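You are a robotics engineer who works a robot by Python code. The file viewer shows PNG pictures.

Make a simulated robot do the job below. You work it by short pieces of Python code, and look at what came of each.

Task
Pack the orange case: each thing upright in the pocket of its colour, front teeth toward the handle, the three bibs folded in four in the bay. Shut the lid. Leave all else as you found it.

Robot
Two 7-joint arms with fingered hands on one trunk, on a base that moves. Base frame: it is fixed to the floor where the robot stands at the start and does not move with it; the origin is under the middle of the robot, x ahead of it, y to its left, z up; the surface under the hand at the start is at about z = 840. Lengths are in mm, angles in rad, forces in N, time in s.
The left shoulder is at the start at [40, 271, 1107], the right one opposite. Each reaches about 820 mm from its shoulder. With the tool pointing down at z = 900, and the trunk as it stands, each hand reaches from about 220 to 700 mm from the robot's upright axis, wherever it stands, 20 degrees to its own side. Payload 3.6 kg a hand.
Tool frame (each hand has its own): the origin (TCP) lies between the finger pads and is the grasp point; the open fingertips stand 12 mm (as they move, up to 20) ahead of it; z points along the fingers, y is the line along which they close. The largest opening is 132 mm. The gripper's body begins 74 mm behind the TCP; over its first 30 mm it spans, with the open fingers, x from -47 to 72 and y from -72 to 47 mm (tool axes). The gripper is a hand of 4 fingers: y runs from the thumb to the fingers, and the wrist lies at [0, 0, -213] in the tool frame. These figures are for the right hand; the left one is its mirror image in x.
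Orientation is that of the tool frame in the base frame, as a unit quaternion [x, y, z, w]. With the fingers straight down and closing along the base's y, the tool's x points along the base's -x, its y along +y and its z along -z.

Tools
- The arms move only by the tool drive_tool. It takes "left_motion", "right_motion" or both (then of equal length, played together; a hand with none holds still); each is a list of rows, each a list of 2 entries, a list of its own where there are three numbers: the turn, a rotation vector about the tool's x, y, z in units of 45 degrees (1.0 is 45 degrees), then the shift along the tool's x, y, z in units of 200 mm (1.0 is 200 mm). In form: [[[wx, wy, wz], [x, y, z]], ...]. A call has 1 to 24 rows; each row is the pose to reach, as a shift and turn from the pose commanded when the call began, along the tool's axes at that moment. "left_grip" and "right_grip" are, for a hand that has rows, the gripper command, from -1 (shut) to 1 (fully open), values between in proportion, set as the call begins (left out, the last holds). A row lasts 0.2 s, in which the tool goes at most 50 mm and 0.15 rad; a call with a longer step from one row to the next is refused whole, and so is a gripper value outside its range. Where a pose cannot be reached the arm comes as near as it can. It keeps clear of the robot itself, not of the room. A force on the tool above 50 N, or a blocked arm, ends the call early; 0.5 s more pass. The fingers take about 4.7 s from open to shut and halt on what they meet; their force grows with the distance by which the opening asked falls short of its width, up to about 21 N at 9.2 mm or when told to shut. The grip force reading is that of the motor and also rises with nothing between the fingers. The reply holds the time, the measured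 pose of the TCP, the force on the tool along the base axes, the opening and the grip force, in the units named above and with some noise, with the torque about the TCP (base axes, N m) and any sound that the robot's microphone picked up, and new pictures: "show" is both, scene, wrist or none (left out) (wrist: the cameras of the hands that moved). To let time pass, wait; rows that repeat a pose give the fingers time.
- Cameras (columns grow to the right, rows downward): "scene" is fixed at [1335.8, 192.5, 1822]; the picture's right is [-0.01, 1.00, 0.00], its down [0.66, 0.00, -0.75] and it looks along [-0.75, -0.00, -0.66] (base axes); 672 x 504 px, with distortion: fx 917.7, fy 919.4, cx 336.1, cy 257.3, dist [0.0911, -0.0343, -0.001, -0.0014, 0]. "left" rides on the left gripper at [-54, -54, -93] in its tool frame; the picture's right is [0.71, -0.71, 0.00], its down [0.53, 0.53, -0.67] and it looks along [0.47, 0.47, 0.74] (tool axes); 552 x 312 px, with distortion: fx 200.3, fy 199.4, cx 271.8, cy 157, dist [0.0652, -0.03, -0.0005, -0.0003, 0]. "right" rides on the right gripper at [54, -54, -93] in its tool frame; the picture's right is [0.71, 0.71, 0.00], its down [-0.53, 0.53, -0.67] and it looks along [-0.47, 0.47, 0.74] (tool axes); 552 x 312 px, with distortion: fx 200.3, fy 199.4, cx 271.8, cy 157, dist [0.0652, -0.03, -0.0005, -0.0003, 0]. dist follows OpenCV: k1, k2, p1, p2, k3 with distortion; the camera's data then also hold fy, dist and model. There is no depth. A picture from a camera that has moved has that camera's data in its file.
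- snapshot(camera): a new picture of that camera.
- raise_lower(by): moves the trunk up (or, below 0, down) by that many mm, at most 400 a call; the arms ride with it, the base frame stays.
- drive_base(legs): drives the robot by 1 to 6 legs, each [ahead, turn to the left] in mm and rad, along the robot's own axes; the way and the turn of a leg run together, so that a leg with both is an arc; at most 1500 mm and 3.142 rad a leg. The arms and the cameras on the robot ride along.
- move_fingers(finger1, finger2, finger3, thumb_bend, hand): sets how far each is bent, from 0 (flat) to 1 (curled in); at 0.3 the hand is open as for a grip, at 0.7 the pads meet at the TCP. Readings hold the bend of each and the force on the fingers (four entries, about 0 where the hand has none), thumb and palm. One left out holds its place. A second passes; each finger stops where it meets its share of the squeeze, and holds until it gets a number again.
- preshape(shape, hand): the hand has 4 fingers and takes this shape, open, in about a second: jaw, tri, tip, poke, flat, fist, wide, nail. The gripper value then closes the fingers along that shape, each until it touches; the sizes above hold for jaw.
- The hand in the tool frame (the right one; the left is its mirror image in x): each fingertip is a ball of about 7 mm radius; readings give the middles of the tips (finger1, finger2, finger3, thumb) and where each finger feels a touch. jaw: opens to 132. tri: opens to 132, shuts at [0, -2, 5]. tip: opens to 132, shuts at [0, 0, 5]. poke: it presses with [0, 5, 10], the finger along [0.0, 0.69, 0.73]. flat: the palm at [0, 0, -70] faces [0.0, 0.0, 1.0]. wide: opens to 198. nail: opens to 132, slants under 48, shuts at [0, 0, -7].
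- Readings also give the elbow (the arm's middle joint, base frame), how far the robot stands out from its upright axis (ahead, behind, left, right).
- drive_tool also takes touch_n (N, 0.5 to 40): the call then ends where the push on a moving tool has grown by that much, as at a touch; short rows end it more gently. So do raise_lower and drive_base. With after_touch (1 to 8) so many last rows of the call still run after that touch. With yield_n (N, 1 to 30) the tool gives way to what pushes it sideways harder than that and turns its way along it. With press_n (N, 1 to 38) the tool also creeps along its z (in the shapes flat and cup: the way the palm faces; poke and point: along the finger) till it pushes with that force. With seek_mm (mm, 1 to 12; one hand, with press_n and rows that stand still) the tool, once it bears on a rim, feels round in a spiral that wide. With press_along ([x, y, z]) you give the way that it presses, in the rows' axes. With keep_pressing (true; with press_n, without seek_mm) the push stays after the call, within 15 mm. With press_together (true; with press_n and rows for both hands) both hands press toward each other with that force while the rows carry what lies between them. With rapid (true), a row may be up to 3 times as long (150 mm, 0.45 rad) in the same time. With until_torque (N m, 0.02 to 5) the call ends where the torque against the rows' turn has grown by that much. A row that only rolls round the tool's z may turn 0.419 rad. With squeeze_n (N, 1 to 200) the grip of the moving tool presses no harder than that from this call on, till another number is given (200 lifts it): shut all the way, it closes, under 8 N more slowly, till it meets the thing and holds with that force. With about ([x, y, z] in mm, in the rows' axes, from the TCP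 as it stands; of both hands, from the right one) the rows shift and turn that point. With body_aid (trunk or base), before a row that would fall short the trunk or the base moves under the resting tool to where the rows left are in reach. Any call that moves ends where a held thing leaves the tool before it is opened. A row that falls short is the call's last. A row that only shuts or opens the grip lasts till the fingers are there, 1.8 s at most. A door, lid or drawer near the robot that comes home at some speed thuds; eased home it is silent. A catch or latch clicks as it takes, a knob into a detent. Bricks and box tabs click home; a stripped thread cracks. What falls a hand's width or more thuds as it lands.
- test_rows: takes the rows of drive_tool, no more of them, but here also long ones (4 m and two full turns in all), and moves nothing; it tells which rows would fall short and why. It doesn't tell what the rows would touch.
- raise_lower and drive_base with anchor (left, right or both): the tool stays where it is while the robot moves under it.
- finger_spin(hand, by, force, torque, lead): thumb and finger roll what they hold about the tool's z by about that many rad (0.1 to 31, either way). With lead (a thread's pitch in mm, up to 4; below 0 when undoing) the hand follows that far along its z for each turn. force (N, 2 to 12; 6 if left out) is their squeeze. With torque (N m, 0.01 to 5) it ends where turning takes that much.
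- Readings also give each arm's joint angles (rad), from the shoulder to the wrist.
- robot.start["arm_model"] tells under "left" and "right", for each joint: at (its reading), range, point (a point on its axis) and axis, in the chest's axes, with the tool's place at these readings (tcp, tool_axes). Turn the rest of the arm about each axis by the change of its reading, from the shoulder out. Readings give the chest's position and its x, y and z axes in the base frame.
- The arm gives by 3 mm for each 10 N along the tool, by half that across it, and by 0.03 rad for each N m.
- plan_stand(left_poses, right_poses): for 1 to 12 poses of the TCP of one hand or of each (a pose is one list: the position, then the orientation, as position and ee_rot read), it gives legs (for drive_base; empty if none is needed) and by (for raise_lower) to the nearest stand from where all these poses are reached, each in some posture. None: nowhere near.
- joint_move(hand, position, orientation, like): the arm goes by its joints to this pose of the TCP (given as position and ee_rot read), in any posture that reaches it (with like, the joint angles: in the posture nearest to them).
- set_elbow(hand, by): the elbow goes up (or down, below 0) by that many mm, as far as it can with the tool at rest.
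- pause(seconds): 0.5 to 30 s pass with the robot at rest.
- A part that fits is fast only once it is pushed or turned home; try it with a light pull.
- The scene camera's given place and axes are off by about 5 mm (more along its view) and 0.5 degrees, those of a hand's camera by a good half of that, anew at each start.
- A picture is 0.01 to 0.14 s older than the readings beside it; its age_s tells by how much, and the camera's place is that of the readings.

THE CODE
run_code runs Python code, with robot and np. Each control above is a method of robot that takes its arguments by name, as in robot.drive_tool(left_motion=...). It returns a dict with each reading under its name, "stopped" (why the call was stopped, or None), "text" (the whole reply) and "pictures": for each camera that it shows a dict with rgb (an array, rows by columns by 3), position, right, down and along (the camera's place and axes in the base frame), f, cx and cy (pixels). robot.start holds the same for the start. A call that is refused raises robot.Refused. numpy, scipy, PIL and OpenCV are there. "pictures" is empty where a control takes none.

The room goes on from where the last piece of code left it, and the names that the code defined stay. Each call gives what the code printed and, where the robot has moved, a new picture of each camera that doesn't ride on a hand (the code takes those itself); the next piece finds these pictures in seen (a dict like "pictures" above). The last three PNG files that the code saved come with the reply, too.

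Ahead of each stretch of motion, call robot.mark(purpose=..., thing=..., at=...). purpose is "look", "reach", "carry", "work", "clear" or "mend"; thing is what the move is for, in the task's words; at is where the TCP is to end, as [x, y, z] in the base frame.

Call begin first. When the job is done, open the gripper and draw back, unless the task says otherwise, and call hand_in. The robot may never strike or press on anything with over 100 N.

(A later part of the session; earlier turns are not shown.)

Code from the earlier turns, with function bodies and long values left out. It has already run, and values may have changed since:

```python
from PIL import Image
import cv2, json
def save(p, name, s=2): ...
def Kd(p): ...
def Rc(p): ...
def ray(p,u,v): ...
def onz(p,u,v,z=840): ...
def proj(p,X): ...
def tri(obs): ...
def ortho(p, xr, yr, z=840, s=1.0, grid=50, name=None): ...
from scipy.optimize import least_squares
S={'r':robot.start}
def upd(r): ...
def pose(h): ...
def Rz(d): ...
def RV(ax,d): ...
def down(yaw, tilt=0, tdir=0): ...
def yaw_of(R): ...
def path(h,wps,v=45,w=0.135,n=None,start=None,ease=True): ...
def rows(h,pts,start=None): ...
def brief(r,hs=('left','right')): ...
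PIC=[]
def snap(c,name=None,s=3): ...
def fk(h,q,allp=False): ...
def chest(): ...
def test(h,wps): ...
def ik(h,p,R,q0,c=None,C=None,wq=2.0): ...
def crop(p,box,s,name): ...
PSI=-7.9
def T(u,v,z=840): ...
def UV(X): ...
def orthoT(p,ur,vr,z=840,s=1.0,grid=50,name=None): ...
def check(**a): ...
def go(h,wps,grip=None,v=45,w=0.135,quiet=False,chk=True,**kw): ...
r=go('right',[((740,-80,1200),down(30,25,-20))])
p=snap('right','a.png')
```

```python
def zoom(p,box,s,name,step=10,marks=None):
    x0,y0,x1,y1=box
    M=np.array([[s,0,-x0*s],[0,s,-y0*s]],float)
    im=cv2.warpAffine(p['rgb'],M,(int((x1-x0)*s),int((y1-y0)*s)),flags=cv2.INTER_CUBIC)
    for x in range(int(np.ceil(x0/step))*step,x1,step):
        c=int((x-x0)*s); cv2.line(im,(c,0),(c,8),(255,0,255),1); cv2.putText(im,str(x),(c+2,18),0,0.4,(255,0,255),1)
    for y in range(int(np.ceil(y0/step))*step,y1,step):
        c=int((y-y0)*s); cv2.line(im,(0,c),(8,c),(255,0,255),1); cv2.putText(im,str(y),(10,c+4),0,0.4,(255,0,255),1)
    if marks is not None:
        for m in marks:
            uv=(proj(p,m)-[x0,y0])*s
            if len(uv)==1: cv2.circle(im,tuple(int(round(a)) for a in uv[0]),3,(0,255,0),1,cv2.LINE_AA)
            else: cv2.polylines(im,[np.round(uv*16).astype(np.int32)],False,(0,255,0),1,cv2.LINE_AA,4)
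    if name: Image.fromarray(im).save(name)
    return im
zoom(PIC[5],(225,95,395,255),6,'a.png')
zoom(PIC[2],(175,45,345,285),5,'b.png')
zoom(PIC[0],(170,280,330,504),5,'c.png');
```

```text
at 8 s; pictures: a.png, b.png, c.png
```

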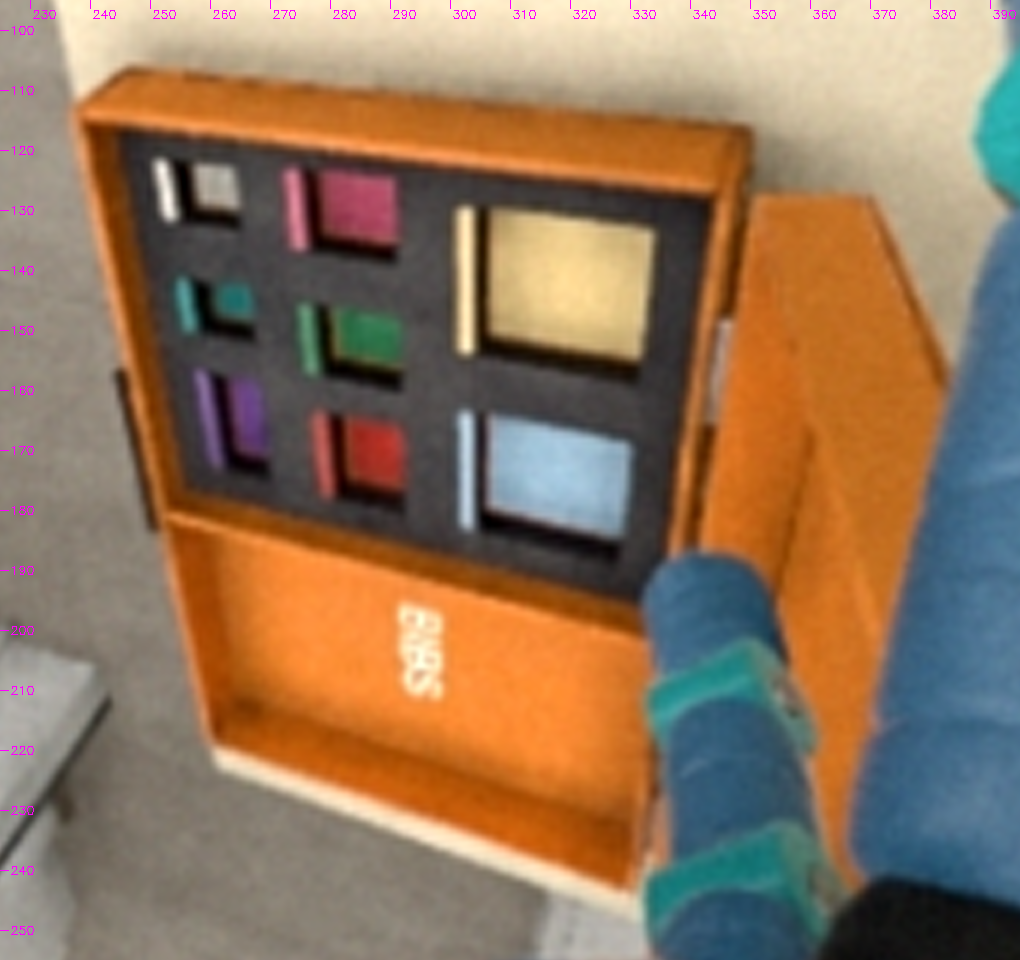

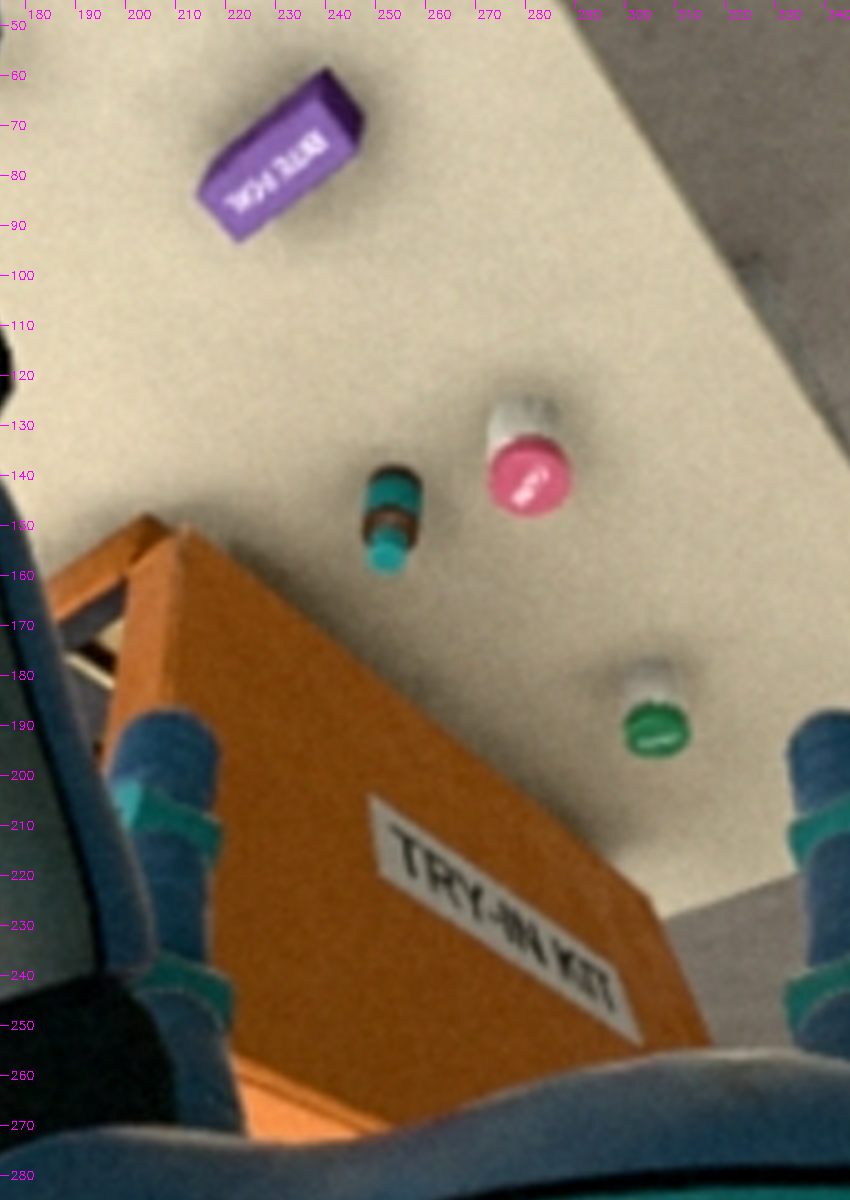

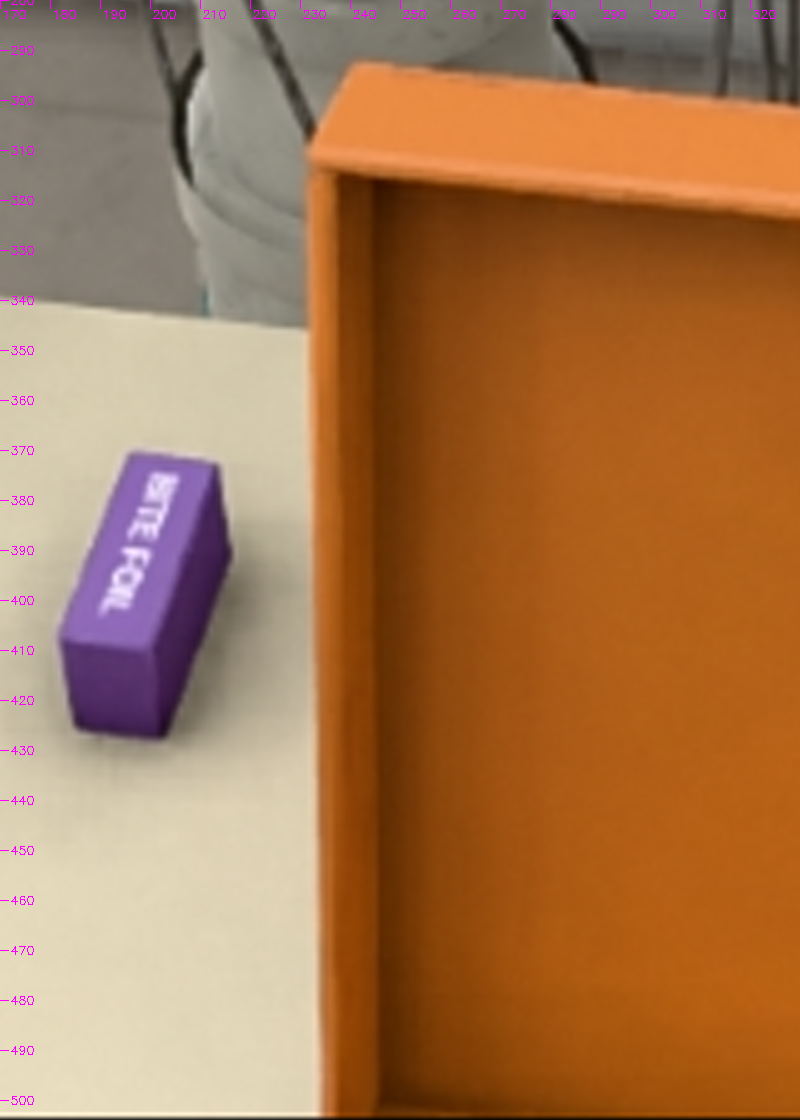

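```python
np.set_printoptions(precision=1,suppress=True)
def tr(name,obs):
    X,e=tri([(PIC[i],u,v) for i,u,v in obs]); print(name,'xyz',X,'uv',UV(X),e); return X
def onv(p,u,v,val,ax=1):
    r=UV(ray(p,u,v)); o=UV(p['position']); return o+r*(val-o[ax])/r[ax]
tr('case bottom rear right',[(5,350.3,116.5),(2,204.5,147.5),(4,246,250)])
tr('lid bottom outer',[(5,369.7,127.7),(2,212,150),(4,252.5,268)])
tr('purple top near-left(+y)',[(0,213.5,372.5),(2,248,72.5),(5,1606/3,268/3)])
tr('purple top far-left',[(0,200.5,410),(2,222.5,93.3),(5,1443/3,258/3)])
tr('purple bottom far-right',[(0,185,425.5),(5,1443/3,186/3)])
tr('white cap',[(0,94.5,414),(3,830/3,742/3),(4,952/3,651/3)])
tr('blue bib corner',[(2,115/3,62/3),(3,781/3,479/3),(4,888/3,389/3)])
tr('blue bib corner2',[(5,1072/3,217/3),(4,775/3,664/3)])
tr('pink top',[(2,281,141.5),(5,1383/3,530/3)])
for n,uv in [('lid top outer',(240.5,292.3)),('lid top inner',(232,311)),('lid low inner',(234,503))]: print(n,onv(PIC[0],*uv,160),onv(PIC[0],*uv,150))
print('case front right bottom',UV(onz(PIC[5],246.7,106.3)))
for n,uv in [('front right top',(237.5,113.5)),('rear right top',(346.5,124))]: print(n,onv(PIC[5],*uv,150))
for n,uv,z in [('teal bottom',(253.7,143),840),('teal top',(252.3,156.5),895),('pink bottom',(279.5,130),840),('pink top',(281,141.5),885),('green bottom',(305,181),840),('green top',(306.3,192),885)]: print(n,UV(onz(PIC[2],*uv,z)),UV(onz(PIC[2],*uv,z+10)))
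```

```text
case bottom rear right xyz [750.2  67.2 842.6] uv [733.8 169.7 842.6] [array([ 0.2, -0.1]), array([ 0. , -0.2]), array([-0.3,  0.1])]
lid bottom outer xyz [708.1  74.3 884.9] uv [691.2 170.9 884.9] [array([0.2, 0.4]), array([-0. ,  0.2]), array([ 0.1, -0.5])]
purple top near-left(+y) xyz [498.6  18.7 879. ] uv [491.3  87.  879. ] [array([-1.8,  3.1]), array([0.4, 1.1]), array([4.2, 0.7])]
purple top far-left xyz [564.    8.  883.2] uv [557.5  85.5 883.2] [array([-2.8,  1.5]), array([1.2, 0.6]), array([1. , 0.8])]
purple bottom far-right xyz [560.8 -15.  846.8] uv [557.6  62.2 846.8] [array([-1.8,  1.9]), array([1.6, 1.6])]
white cap xyz [ 588.2 -121.9  901. ] uv [599.4 -39.9 901. ] [array([-3.9,  3.6]), array([0.5, 0.9]), array([0.6, 1.9])]
blue bib corner xyz [ 705.3 -304.4  837.2] uv [ 740.5 -204.5  837.2] [array([-0.4, -0.9]), array([-0. ,  0.1]), array([-0.4,  0.2])]
blue bib corner2 xyz [739.5 -21.5 827.4] uv [735.4  80.4 827.4] [array([-0.3, -0.1]), array([0.2, 0.2])]
pink top xyz [557.9 169.7 898.8] uv [529.3 244.8 898.8] [array([-0.3, -0.6]), array([-0.3,  0.9])]
lid top outer [ 566.2  160.  1113.5] [ 532.1  150.  1080.4]
lid top inner [ 605.3  160.  1122. ] [ 573.   150.  1089.3]
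lid low inner [674.6 160.  866.6] [645.6 150.  822. ]
case front right bottom [1008.   168.6  840. ]
front right top [980.9 150.  922.3]
rear right top [732.6 150.  917. ]
teal bottom [617.2 242.7 840. ] [611.6 237.2 850. ]
teal top [618.  243.5 895. ] [611.6 237.2 905. ]
pink bottom [535.3 251.5 840. ] [531.6 245.8 850. ]
pink top [535.6 255.7 885. ] [531.4 249.2 895. ]
green bottom [588.2 466.1 840. ] [583.3 455.5 850. ]
green top [589.9 465.5 885. ] [584.3 453.8 895. ]
at 8 s; pictures: none, as the robot has not moved
```

```python
def G(width): return float(np.clip(width/66.-1,-1,1))
def go2(L,Rw,lg=None,rg=None,v=45,w=0.135,quiet=False,chk=True,**kw):
    N=max(len(path('left',L,v,w)),len(path('right',Rw,v,w)))
    pl=path('left',L,v,w,n=N); pr=path('right',Rw,v,w,n=N)
    if chk:
        idx=np.unique(np.linspace(0,N-1,min(24,N)).round().astype(int))
        check(left_motion=rows('left',[pl[i] for i in idx]),right_motion=rows('right',[pr[i] for i in idx]))
    for ch in np.array_split(np.arange(N),int(np.ceil(N/24))):
        a=dict(left_motion=rows('left',[pl[i] for i in ch]),right_motion=rows('right',[pr[i] for i in ch]))
        if lg is not None: a['left_grip']=lg
        if rg is not None: a['right_grip']=rg
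        r=upd(robot.drive_tool(**a,**kw))
        if r['stopped']: break
    if not quiet: brief(r)
    return r
Rteal=down(37,22,PSI); Rgreen=down(-53,13,PSI)
robot.mark(purpose='reach',thing='teal bottle and green jar',at=T(578,240,960).tolist())
r=go2([(T(500,465,1020),Rgreen),(T(560,465,965),Rgreen)],[(T(600,30,1140),down(34,23,-12)),(T(530,110,1070),Rteal),(T(545,215,1000),Rteal),(T(578,240,960),Rteal)],lg=G(66),rg=G(56),v=40)
pl=snap('left','a.png'); pr=snap('right','b.png')
print(r['left_fingertips'],r['right_fingertips'],r['left_bend'],r['right_bend'])
```

```text
t 11.7 stopped: None | base [113.3, 6.4, 0.252]
  left [618.3, 383.9, 966.9] yaw -52.3 z [ 0.2 -0.  -1. ] F [0.0, -0.1, 0.3] w 65.1 ff [0.0, 0.0, 0.0, 0.0, 0.0, 0.0] q [2.007, 0.99, -1.899, 1.424, -1.112, 1.122, -2.056] elb [299.1, 481.8, 1227.1]
  right [605.5, 159.5, 960.8] yaw 35.2 z [ 0.4 -0.  -0.9] F [0.1, 0.0, -0.1] w 57.0 ff [0.0, 0.0, 0.0, 0.0, 0.0, 0.0] q [2.236, 0.29, -1.897, 1.3, 1.948, -1.204, -0.653] elb [461.8, -98.9, 1249.8]
  > left joints allow a turn about the tool's z of: [0.873, -5.411]
  > right joints allow a turn about the tool's z of: [2.094, -2.269]
pic 6 left [ 586.  309. 1058.]
pic 7 right [ 561.   88. 1046.]
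[[-38.5, 0.3, 6.3], [-0.1, 39.0, 6.1], [38.7, 0.2, 6.1], [0.1, -39.5, 5.1]] [[33.6, 0.1, 5.3], [-0.7, 34.3, 5.1], [-34.3, 0.3, 5.4], [-0.3, -34.0, 4.9]] [0.5, 0.5, 0.5, 0.5] [0.53, 0.53, 0.53, 0.53]
at 12 s; pictures: scene, a.png, b.png
```

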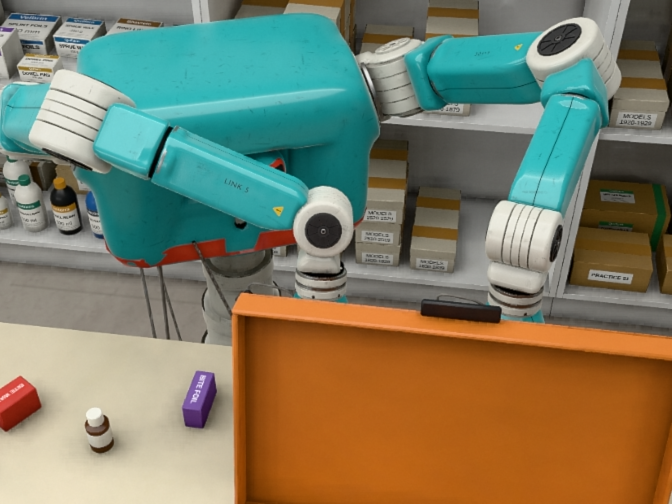

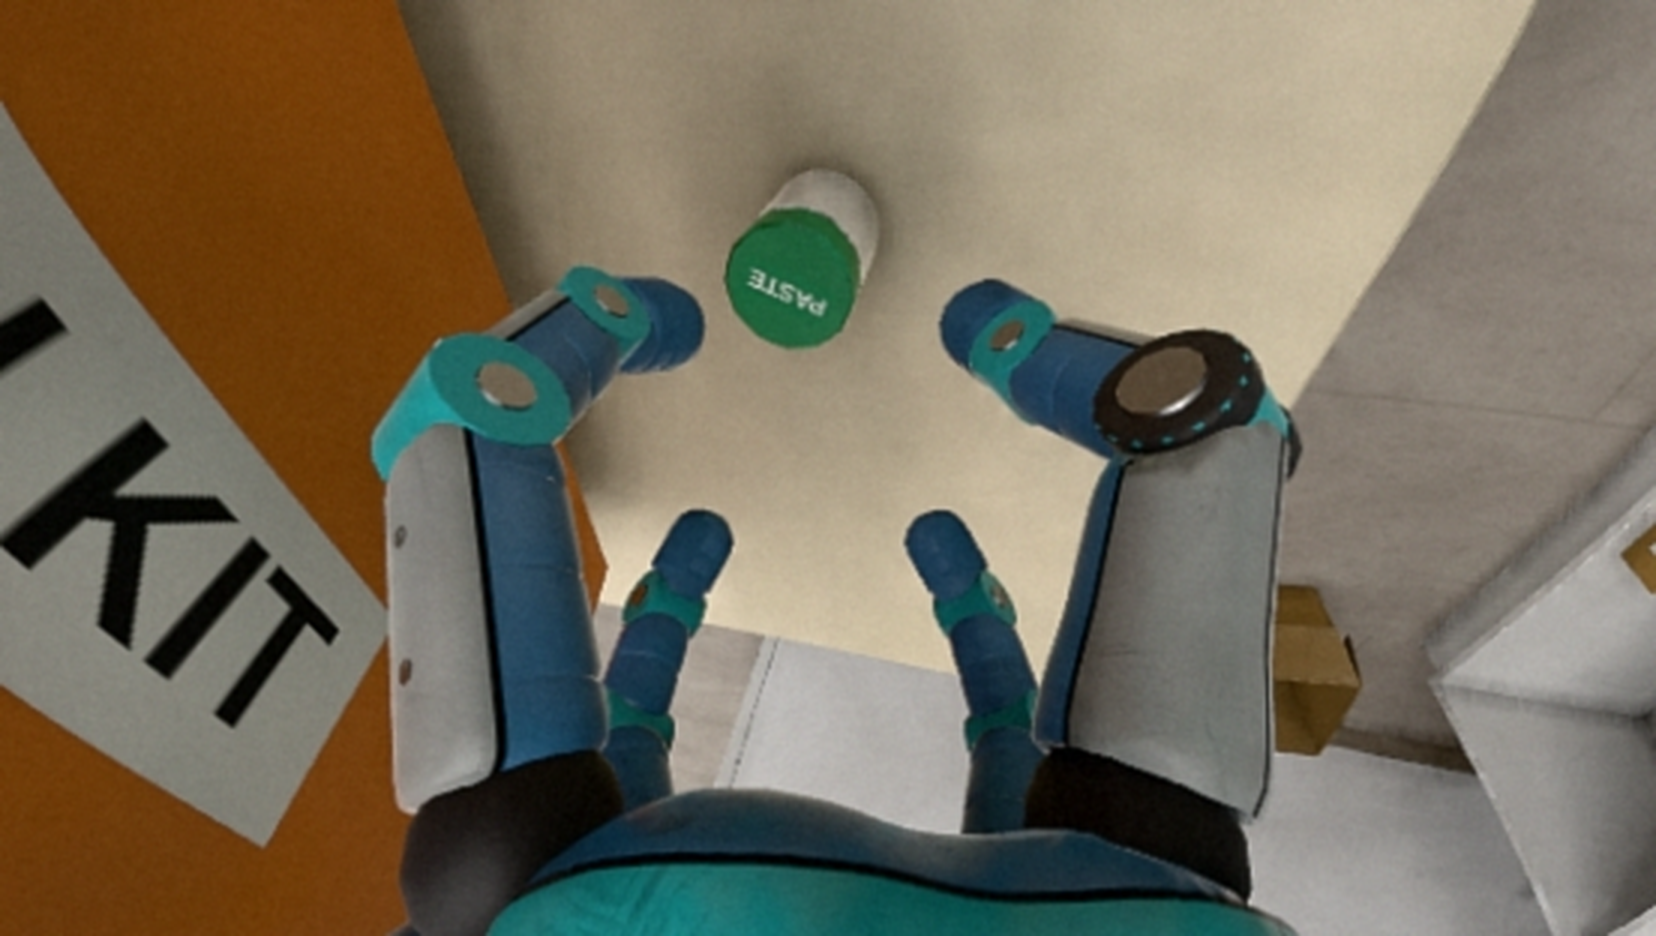

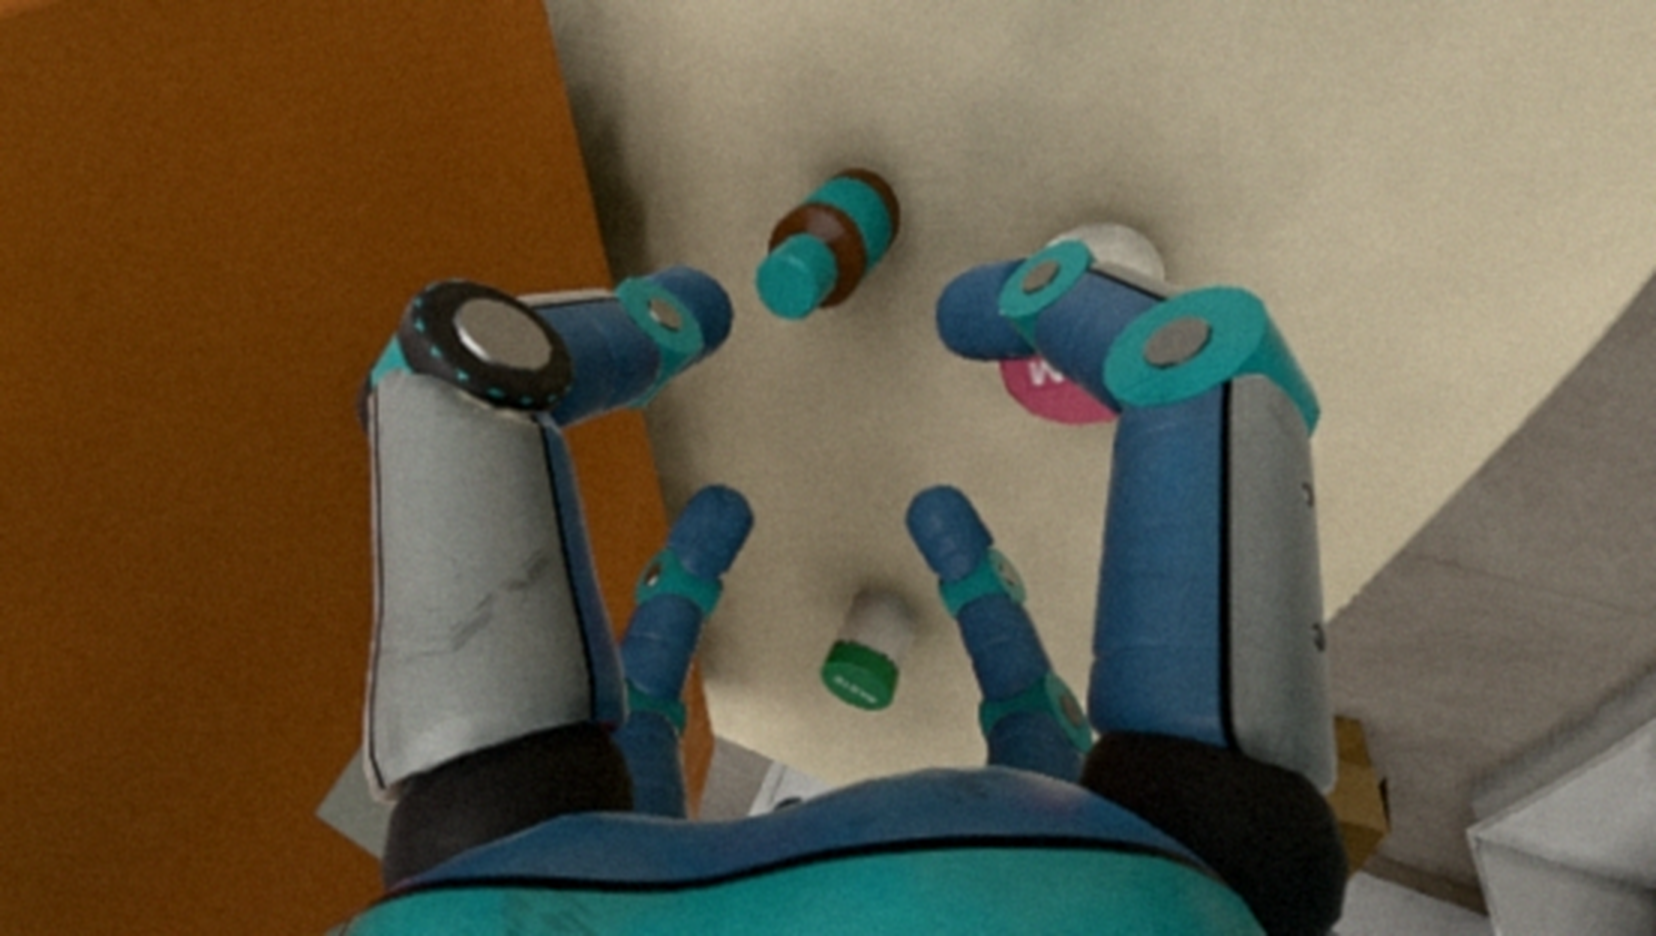

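```python
def circ(c,r,z,n=36):
    a=np.linspace(0,2*np.pi,n+1); return np.stack([c[0]+r*np.cos(a),c[1]+r*np.sin(a),np.full(n+1,z)],1)
def contour(p,seed,thr=None,R=45,s=4,Lw=0.25):
    # outline of the patch whose colour is like that at seed
    u,v=seed; x0,y0=int(u-R),int(v-R)
    M=np.array([[s,0,-x0*s],[0,s,-y0*s]],float)
    im=cv2.warpAffine(p['rgb'],M,(2*R*s,2*R*s),flags=cv2.INTER_CUBIC); im=cv2.GaussianBlur(im,(0,0),s*0.5)
    lab=cv2.cvtColor(im.astype(np.float32)/255,cv2.COLOR_RGB2Lab); su,sv=int((u-x0)*s),int((v-y0)*s)
    c=np.median(lab[sv-s:sv+s,su-s:su+s].reshape(-1,3),0); d=np.linalg.norm((lab-c)*[Lw,1,1],axis=2)
    thr=thr or 0.5*np.hypot(c[1],c[2])
    n,l=cv2.connectedComponents((d<thr).astype(np.uint8)); m=(l==l[sv,su]).astype(np.uint8)
    cs=max(cv2.findContours(m,cv2.RETR_EXTERNAL,cv2.CHAIN_APPROX_NONE)[0],key=len)[:,0].astype(float)
    return (cs/s+[x0,y0])[::3]
def sdist(poly,pts):
    h=cv2.convexHull(poly.astype(np.float32),returnPoints=False)[:,0]; H=poly[h]; E=np.roll(H,-1,0)-H; L=np.linalg.norm(E,axis=1); k=L>1e-6
    N=np.stack([E[k,1],-E[k,0]],1)/L[k,None]; H=H[k]
    if np.mean(np.sum((H-H.mean(0))*N,1))<0: N=-N
    return np.max(np.einsum('ijk,jk->ij',pts[:,None]-H[None],N),1)
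def fit(model,x0,obs,prior=None):
    # obs: (picture, points, part)
    x0=np.array(x0,float)
    def f(x):
        m=model(x); o=[sdist(proj(p,m[k]),np.array(pts,float))/np.sqrt(len(pts)/10) for p,pts,k in obs]
        if prior is not None: o.append((x-x0)/np.array(prior,float))
        return np.concatenate(o)
    s=least_squares(f,x0,loss='soft_l1',f_scale=0.3,diff_step=None,x_scale=1.0)
    m=model(s.x); print('fit',s.x,'rms px',[round(float(np.sqrt(np.mean(sdist(proj(p,m[k]),np.array(pts,float))**2))),2) for p,pts,k in obs]); return s.x
def TT(A): return np.array([T(*a) for a in A])
def jar(x):
    u,v,r,zt,hc,rb=x
    return {'cap':TT(np.vstack([circ((u,v),r,zt),circ((u,v),r,zt-hc)])),'body':TT(np.vstack([circ((u,v),rb,ZT),circ((u,v),rb,zt-hc)]))}
ZT=840
def drawjar(x):
    u,v,r,zt,hc,rb=x; return [TT(circ((u,v),r,zt)),TT(circ((u,v),r,zt-hc)),TT(circ((u,v),rb,ZT))]
xg=fit(jar,[587,465,17,888,10,16],[(PIC[6],contour(PIC[6],(265,85)),'cap'),(PIC[7],contour(PIC[7],(285,221),R=25),'cap'),(PIC[2],contour(PIC[2],(306,188),R=20),'cap')],[50,50,10,30,5,1])
xt=fit(jar,[615,243,8,897,12,12],[(PIC[7],contour(PIC[7],(264,92),R=25),'cap'),(PIC[2],contour(PIC[2],(252.3,156),R=20),'cap')],[50,50,10,30,3,1])
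a=zoom(PIC[6],(225,45,310,125),6,None,marks=drawjar(xg)); b=zoom(PIC[7],(240,45,325,125),6,None,marks=drawjar(xt)); c=zoom(PIC[7],(245,175,330,255),6,None,marks=drawjar(xg))
Image.fromarray(np.hstack([a,b,c])).save('a.png')
```

```text
fit [586.8 471.1  20.4 884.9  12.7  16. ] rms px [0.26, 0.57, 1.05]
fit [601.9 228.6   7.8 921.4  12.6  12. ] rms px [0.23, 0.32]
at 12 s; pictures: a.png
```

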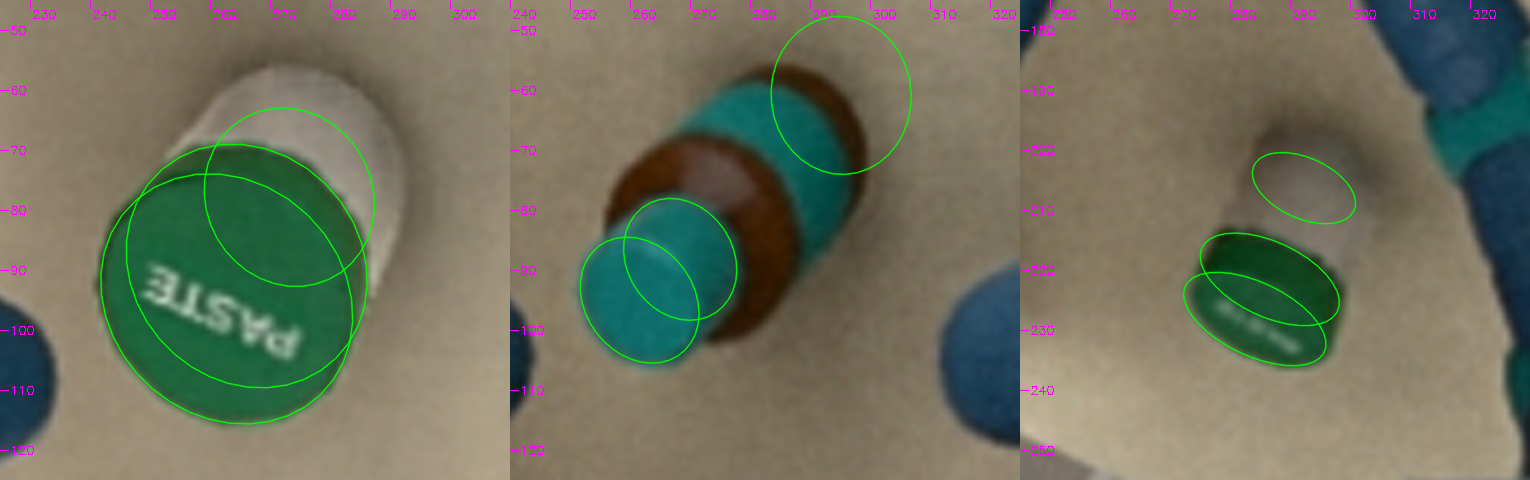

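```python
xg=fit(jar,[587,465,20,888,12,19],[(PIC[6],contour(PIC[6],(265,85)),'cap'),(PIC[6],[(262,59.5),(272,56),(281,57.5),(288,63),(292.3,72),(292,82),(256,65)],'body')],[50,50,10,30,5,10])
xt=fit(jar,[615,243,8,897,12,12],[(PIC[7],contour(PIC[7],(264,92),R=25),'cap'),(PIC[7],[(279,57.3),(285,55.8),(291,57.5),(296,62),(299.3,70),(298,77),(262,71),(270,64),(290,89)],'body')],[50,50,10,30,3,10])
a=zoom(PIC[6],(225,45,310,125),6,None,marks=drawjar(xg)); b=zoom(PIC[7],(240,45,325,125),6,None,marks=drawjar(xt)); c=zoom(PIC[7],(245,175,330,255),6,None,marks=drawjar(xg))
Image.fromarray(np.hstack([a,b,c])).save('a.png')
xp=fit(jar,[533,250,20,890,12,19],[(PIC[2],contour(PIC[2],(277,137),R=20),'cap'),(PIC[7],[(334,123),(338,132),(346,138),(358,141),(368,140)],'cap'),(PIC[7],[(352,79),(360,75),(370,74),(380,78),(387,86)],'body')],[50,50,10,30,3,3])
a=zoom(PIC[7],(315,65,400,145),6,None,marks=drawjar(xp)); b=zoom(PIC[2],(235,100,320,180),6,None,marks=drawjar(xp)+drawjar(xt))
Image.fromarray(np.hstack([a,b])).save('b.png')
```

```text
fit [585.8 469.1  19.9 889.1  12.5  21. ] rms px [0.23, 0.3]
code14:18: RuntimeWarning: Mean of empty slice.
  if np.mean(np.sum((H-H.mean(0))*N,1))<0: N=-N
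numpy/_core/_methods.py:136: RuntimeWarning: invalid value encountered in divide
  ret = um.true_divide(
numpy/_core/fromnumeric.py:3860: RuntimeWarning: Mean of empty slice.
  return _methods._mean(a, axis=axis, dtype=dtype,
numpy/_core/_methods.py:144: RuntimeWarning: invalid value encountered in scalar divide
  ret = ret.dtype.type(ret / rcount)
Traceback (most recent call last):
  File "code15", line 3, in <module>
    xt=fit(jar,[615,243,8,897,12,12],[(PIC[7],contour(PIC[7],(264,92),R=25),'cap'),(PIC[7],[(279,57.3),(285,55.8),(291,57.5),(296,62),(299.3,70),(298,77),(262,71),(270,64),(290,89)],'body')],[50,50,10,30,3,10])
  File "code14", line 27, in fit
    s=least_squares(f,x0,loss='soft_l1',f_scale=0.3,diff_step=None,x_scale=1.0)
  File "code14", line 24, in f
    m=model(x); o=[sdist(proj(p,m[k]),np.array(pts,float))/np.sqrt(len(pts)/10) for p,pts,k in obs]
                   ~~~~~^^^^^^^^^^^^^^^^^^^^^^^^^^^^^^^^^^
  File "code14", line 19, in sdist
    return np.max(np.einsum('ijk,jk->ij',pts[:,None]-H[None],N),1)
           ~~~~~~^^^^^^^^^^^^^^^^^^^^^^^^^^^^^^^^^^^^^^^^^^^^^^^^^
ValueError: zero-size array to reduction operation maximum which has no identity
at 12 s; pictures: none, as the robot has not moved
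```

```python
def fit(model,x0,obs,prior=None):
    x0=np.array(x0,float)
    def f(d):
        m=model(x0+d); o=[sdist(proj(p,m[k]),np.array(pts,float))/np.sqrt(len(pts)/10) for p,pts,k in obs]
        if prior is not None: o.append(d/np.array(prior,float))
        return np.concatenate(o)
    def J(d):
        return np.stack([(f(d+e*0.02)-f(d-e*0.02))/0.04 for e in np.eye(len(d))],1)
    s=least_squares(f,np.zeros(len(x0)),J,loss='soft_l1',f_scale=0.3,bounds=(-45,45),max_nfev=80); x=x0+s.x
    m=model(x); print('fit',x,'rms px',[round(float(np.sqrt(np.mean(sdist(proj(p,m[k]),np.array(pts,float))**2))),2) for p,pts,k in obs]); return x
xt=fit(jar,[615,243,8,897,12,12],[(PIC[7],contour(PIC[7],(264,92),R=25),'cap'),(PIC[7],[(279,57.3),(285,55.8),(291,57.5),(296,62),(299.3,70),(298,77),(262,71),(270,64),(290,89)],'body')],[50,50,10,30,3,10])
a=zoom(PIC[6],(225,45,310,125),6,None,marks=drawjar(xg)); b=zoom(PIC[7],(240,45,325,125),6,None,marks=drawjar(xt)); c=zoom(PIC[7],(245,175,330,255),6,None,marks=drawjar(xg))
Image.fromarray(np.hstack([a,b,c])).save('a.png')
xp=fit(jar,[533,250,20,890,12,19],[(PIC[2],contour(PIC[2],(277,137),R=20),'cap'),(PIC[7],[(334,123),(338,132),(346,138),(358,141),(368,140)],'cap'),(PIC[7],[(352,79),(360,75),(370,74),(380,78),(387,86)],'body')],[50,50,10,30,3,3])
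a=zoom(PIC[7],(315,65,400,145),6,None,marks=drawjar(xp)); b=zoom(PIC[2],(235,100,320,180),6,None,marks=drawjar(xp)+drawjar(xt))
Image.fromarray(np.hstack([a,b])).save('b.png')
```

```text
fit [611.3 239.2   9.1 900.9  14.6  14.7] rms px [0.25, 0.22]
fit [531.4 249.6  18.6 895.   11.   17.8] rms px [0.36, 0.19, 0.88]
at 12 s; pictures: a.png, b.png
```

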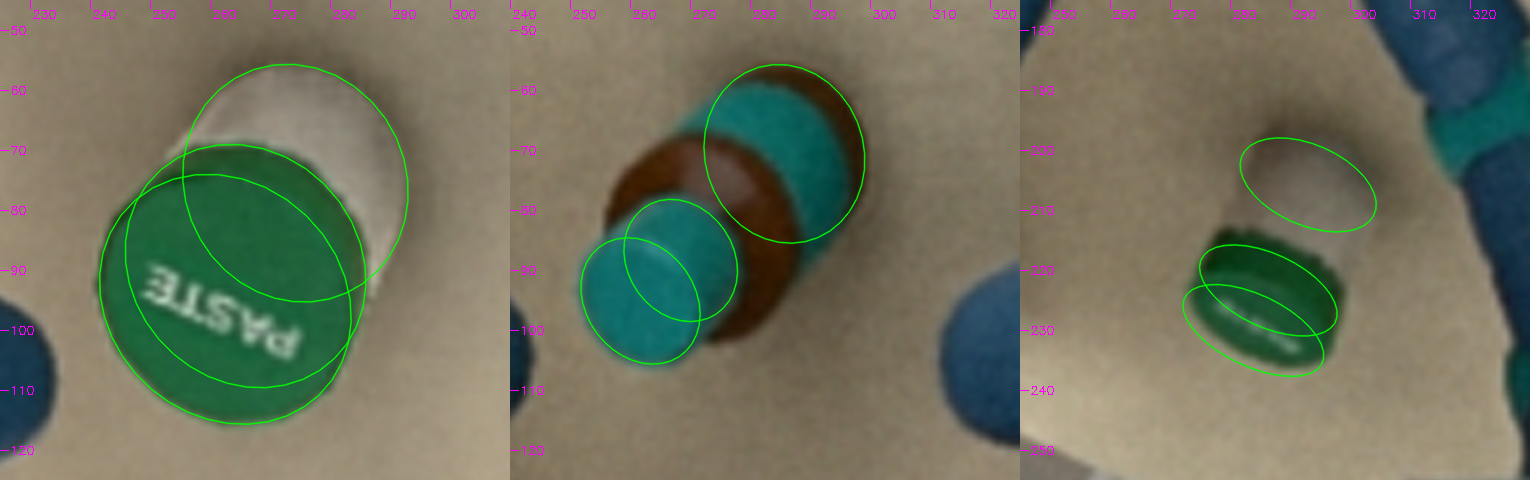

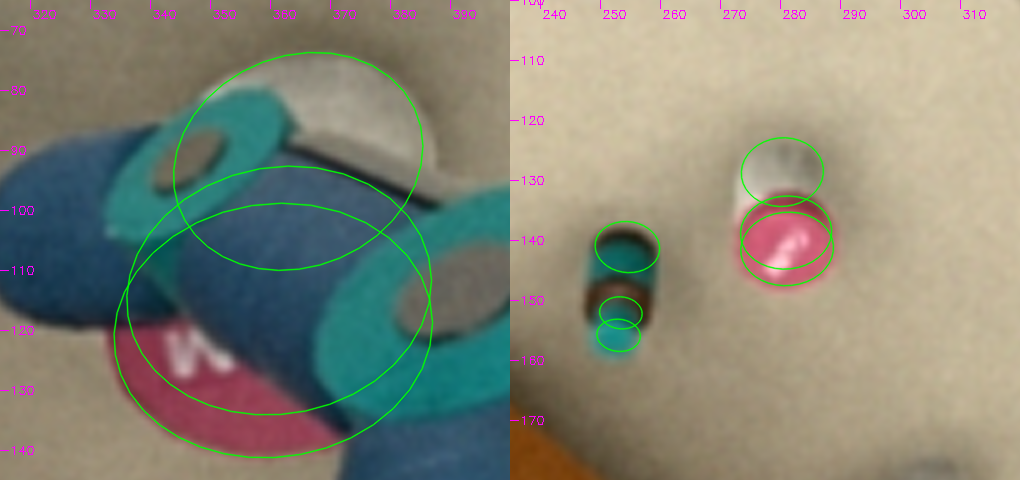

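```python
def zt(R): return R.as_matrix()[:,2]
def tcp_for(tips,R): return np.array(tips,float)-5*zt(R)
def tipsUV(h):
    p,R=pose(h); return np.array([UV(p+R.apply(t)) for t in S['r'][h+'_fingertips']])
pt=tcp_for(T(611.3,239.5,871),Rteal); pg=tcp_for(T(586,469,879),Rgreen)
robot.mark(purpose='reach',thing='teal bottle and green jar',at=pt.tolist())
r=go2([(pg-45*zt(Rgreen),Rgreen),(pg,Rgreen)],[(pt-45*zt(Rteal),Rteal),(pt,Rteal)],v=18)
pl=snap('left','a.png',2); pr=snap('right','b.png',2)
print(tipsUV('left'),tipsUV('right'))
```

```text
t 14.1 stopped: None | base [113.3, 6.4, 0.252]
  left [643.5, 383.9, 883.2] yaw -52.3 z [ 0.2 -0.  -1. ] F [0.1, -0.2, 0.2] w 65.1 ff [0.0, 0.0, 0.1, 0.0, 0.0, 0.0] q [1.843, 0.878, -1.906, 1.321, -1.175, 0.997, -2.068] elb [330.9, 472.0, 1180.0]
  right [635.5, 153.5, 876.2] yaw 34.6 z [ 0.4 -0.1 -0.9] F [0.5, 0.2, -0.2] w 57.0 ff [0.0, 0.0, 0.0, 0.0, 0.0, 0.0] q [2.08, 0.223, -1.983, 1.237, 1.85, -1.086, -0.628] elb [483.0, -88.0, 1198.1]
  > left joints allow a turn about the tool's z of: [0.873, -5.411]
  > right joints allow a turn about the tool's z of: [0.873, -2.269]
pic 8 left [611. 310. 974.]
pic 9 right [590.  83. 962.]
[[612.7 441.6 883.2]
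 [613.  496.1 883.5]
 [559.6 496.3 871.2]
 [558.4 440.9 871.9]] [[588.1 215.9 862.4]
 [588.4 264.3 862.7]
 [632.9 263.7 880.2]
 [632.5 215.4 880.6]]
at 14 s; pictures: scene, a.png, b.png
```

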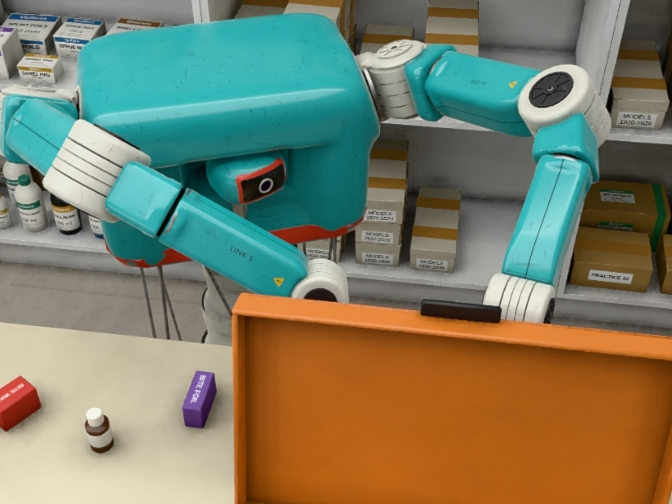

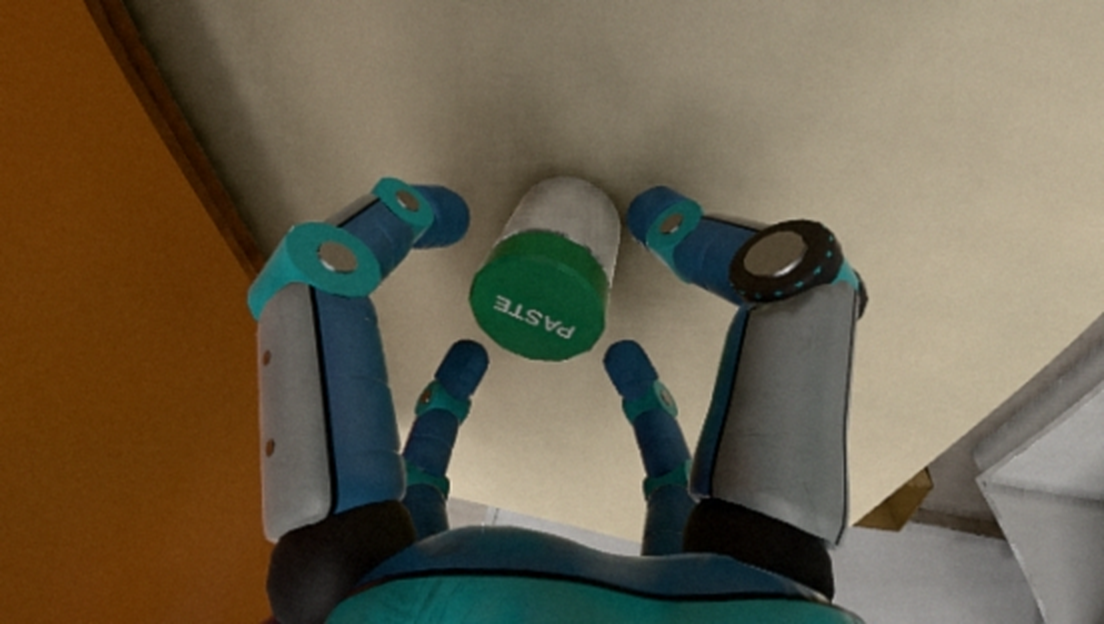

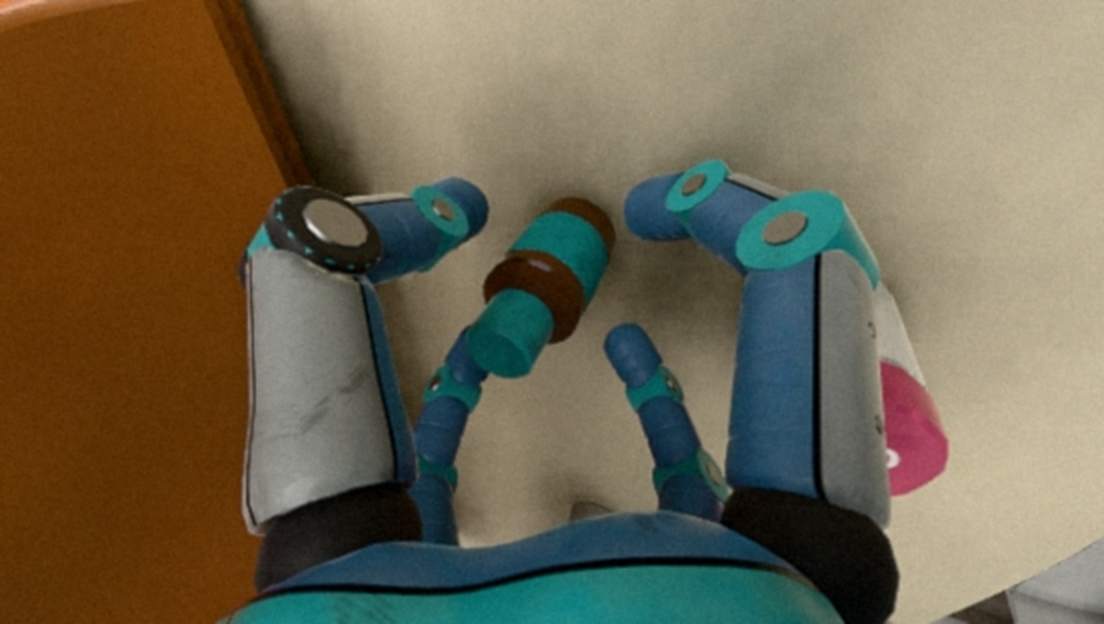

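```python
def jar2(x):
    u,v,r,z1,hc,rb,z0=x
    return {'cap':TT(np.vstack([circ((u,v),r,z1),circ((u,v),r,z1-hc)])),'body':TT(np.vstack([circ((u,v),rb,z0),circ((u,v),rb,z1-hc-5)]))}
def drawjar2(x):
    u,v,r,z1,hc,rb,z0=x; return [TT(circ((u,v),r,z1)),TT(circ((u,v),r,z1-hc)),TT(circ((u,v),rb,z0))]
xg2=fit(jar2,list(xg)+[840],[(PIC[6],contour(PIC[6],(265,85)),'cap'),(PIC[6],[(262,59.5),(272,56),(281,57.5),(288,63),(292.3,72),(292,82),(256,65)],'body'),(PIC[8],contour(PIC[8],(270,140)),'cap'),(PIC[8],[(284,88.3),(270,92),(300,95),(309,110),(256,108)],'body')])
xt2=fit(jar2,list(xt)+[840],[(PIC[7],contour(PIC[7],(264,92),R=25),'cap'),(PIC[7],[(279,57.3),(285,55.8),(291,57.5),(296,62),(299.3,70),(298,77),(270,64)],'body'),(PIC[9],[(289,98.5),(278,102),(301,104),(307,117),(260,120)],'body'),(PIC[9],contour(PIC[9],(252,172),R=35,thr=9),'cap')])
a=zoom(PIC[8],(220,75,330,195),5,None,marks=drawjar2(xg2)); b=zoom(PIC[9],(220,75,330,195),5,None,marks=drawjar2(xt2))
Image.fromarray(np.hstack([a,b])).save('a.png')
```

```text
fit [584.9 468.1  19.6 891.   12.9  19.9 841.1] rms px [0.37, 0.77, 0.55, 0.68]
fit [611.2 239.1   9.  901.7  15.8  14.  837.7] rms px [0.29, 0.46, 0.87, 0.42]
at 14 s; pictures: a.png
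```

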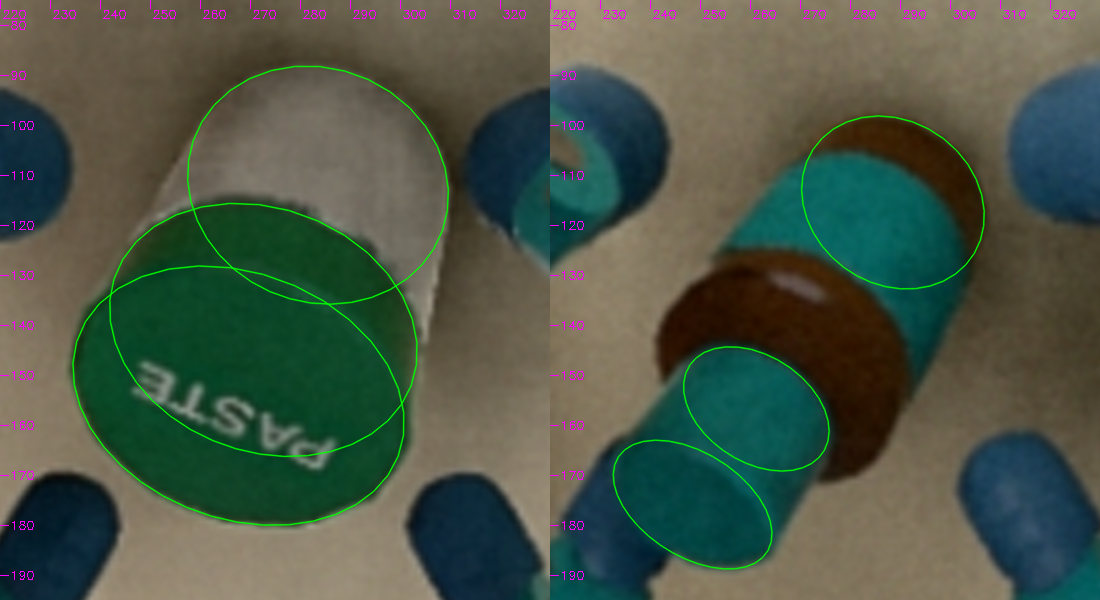

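```python
Z=[[0,0,0],[0,0,0]]
robot.mark(purpose='reach',thing='teal bottle and green jar',at=pt.tolist())
r=upd(robot.drive_tool(left_motion=[Z],right_motion=[Z],left_grip=-1,right_grip=-1,squeeze_n=8)); brief(r)
print(r['left_fingertips'],r['right_fingertips'])
pl=snap('left','a.png',2); pr=snap('right','b.png',2)
print(tipsUV('left'),tipsUV('right'))
```

```text
t 16.4 stopped: None | base [113.2, 6.4, 0.252]
  left [643.5, 384.0, 883.2] yaw -52.3 z [ 0.2 -0.  -1. ] F [0.1, -0.2, 0.1] w 36.3 ff [7.7, 6.9, 7.1, 0.0, 6.5, 0.0] q [1.843, 0.878, -1.906, 1.321, -1.175, 0.997, -2.068] elb [330.9, 472.0, 1180.0]
  right [635.8, 153.6, 876.4] yaw 34.6 z [ 0.4 -0.1 -0.9] F [0.3, 0.1, 0.1] w 28.1 ff [3.8, 4.9, 5.0, 0.0, 5.2, 0.0] q [2.08, 0.223, -1.983, 1.236, 1.85, -1.087, -0.628] elb [483.0, -88.0, 1198.1]
  > left_mean force: [0.07, -0.18, 0.33]
  > left_touch: [[-19.7, -0.6, 4.7], [0.8, 19.5, 3.4], [20.3, -0.3, 6.0], [-0.2, -21.4, 6.7]]
  > right_mean force: [0.18, 0.09, -0.02]
  > right_touch: [[15.4, -0.1, 6.5], [-0.6, 15.8, 6.5], [-16.5, 0.4, 3.7], [0.4, -15.0, 4.2]]
  > left joints allow a turn about the tool's z of: [0.873, -5.411]
  > right joints allow a turn about the tool's z of: [0.873, -2.269]
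[[-23.9, -0.3, 5.1], [-0.3, 23.2, 4.6], [23.8, -0.6, 4.8], [-0.3, -25.1, 4.7]] [[20.4, -0.5, 4.3], [-0.5, 21.6, 5.5], [-19.9, -0.1, 4.6], [0.3, -19.1, 5.0]]
pic 10 left [611. 310. 974.]
pic 11 right [591.  83. 962.]
[[602.  451.6 881.9]
 [601.9 484.9 882.5]
 [568.9 485.3 874.7]
 [568.5 450.9 874.6]] [[597.1 224.9 867.1]
 [597.  255.3 865.8]
 [623.6 253.4 877.4]
 [622.8 225.7 876.7]]
at 16 s; pictures: scene, a.png, b.png
```

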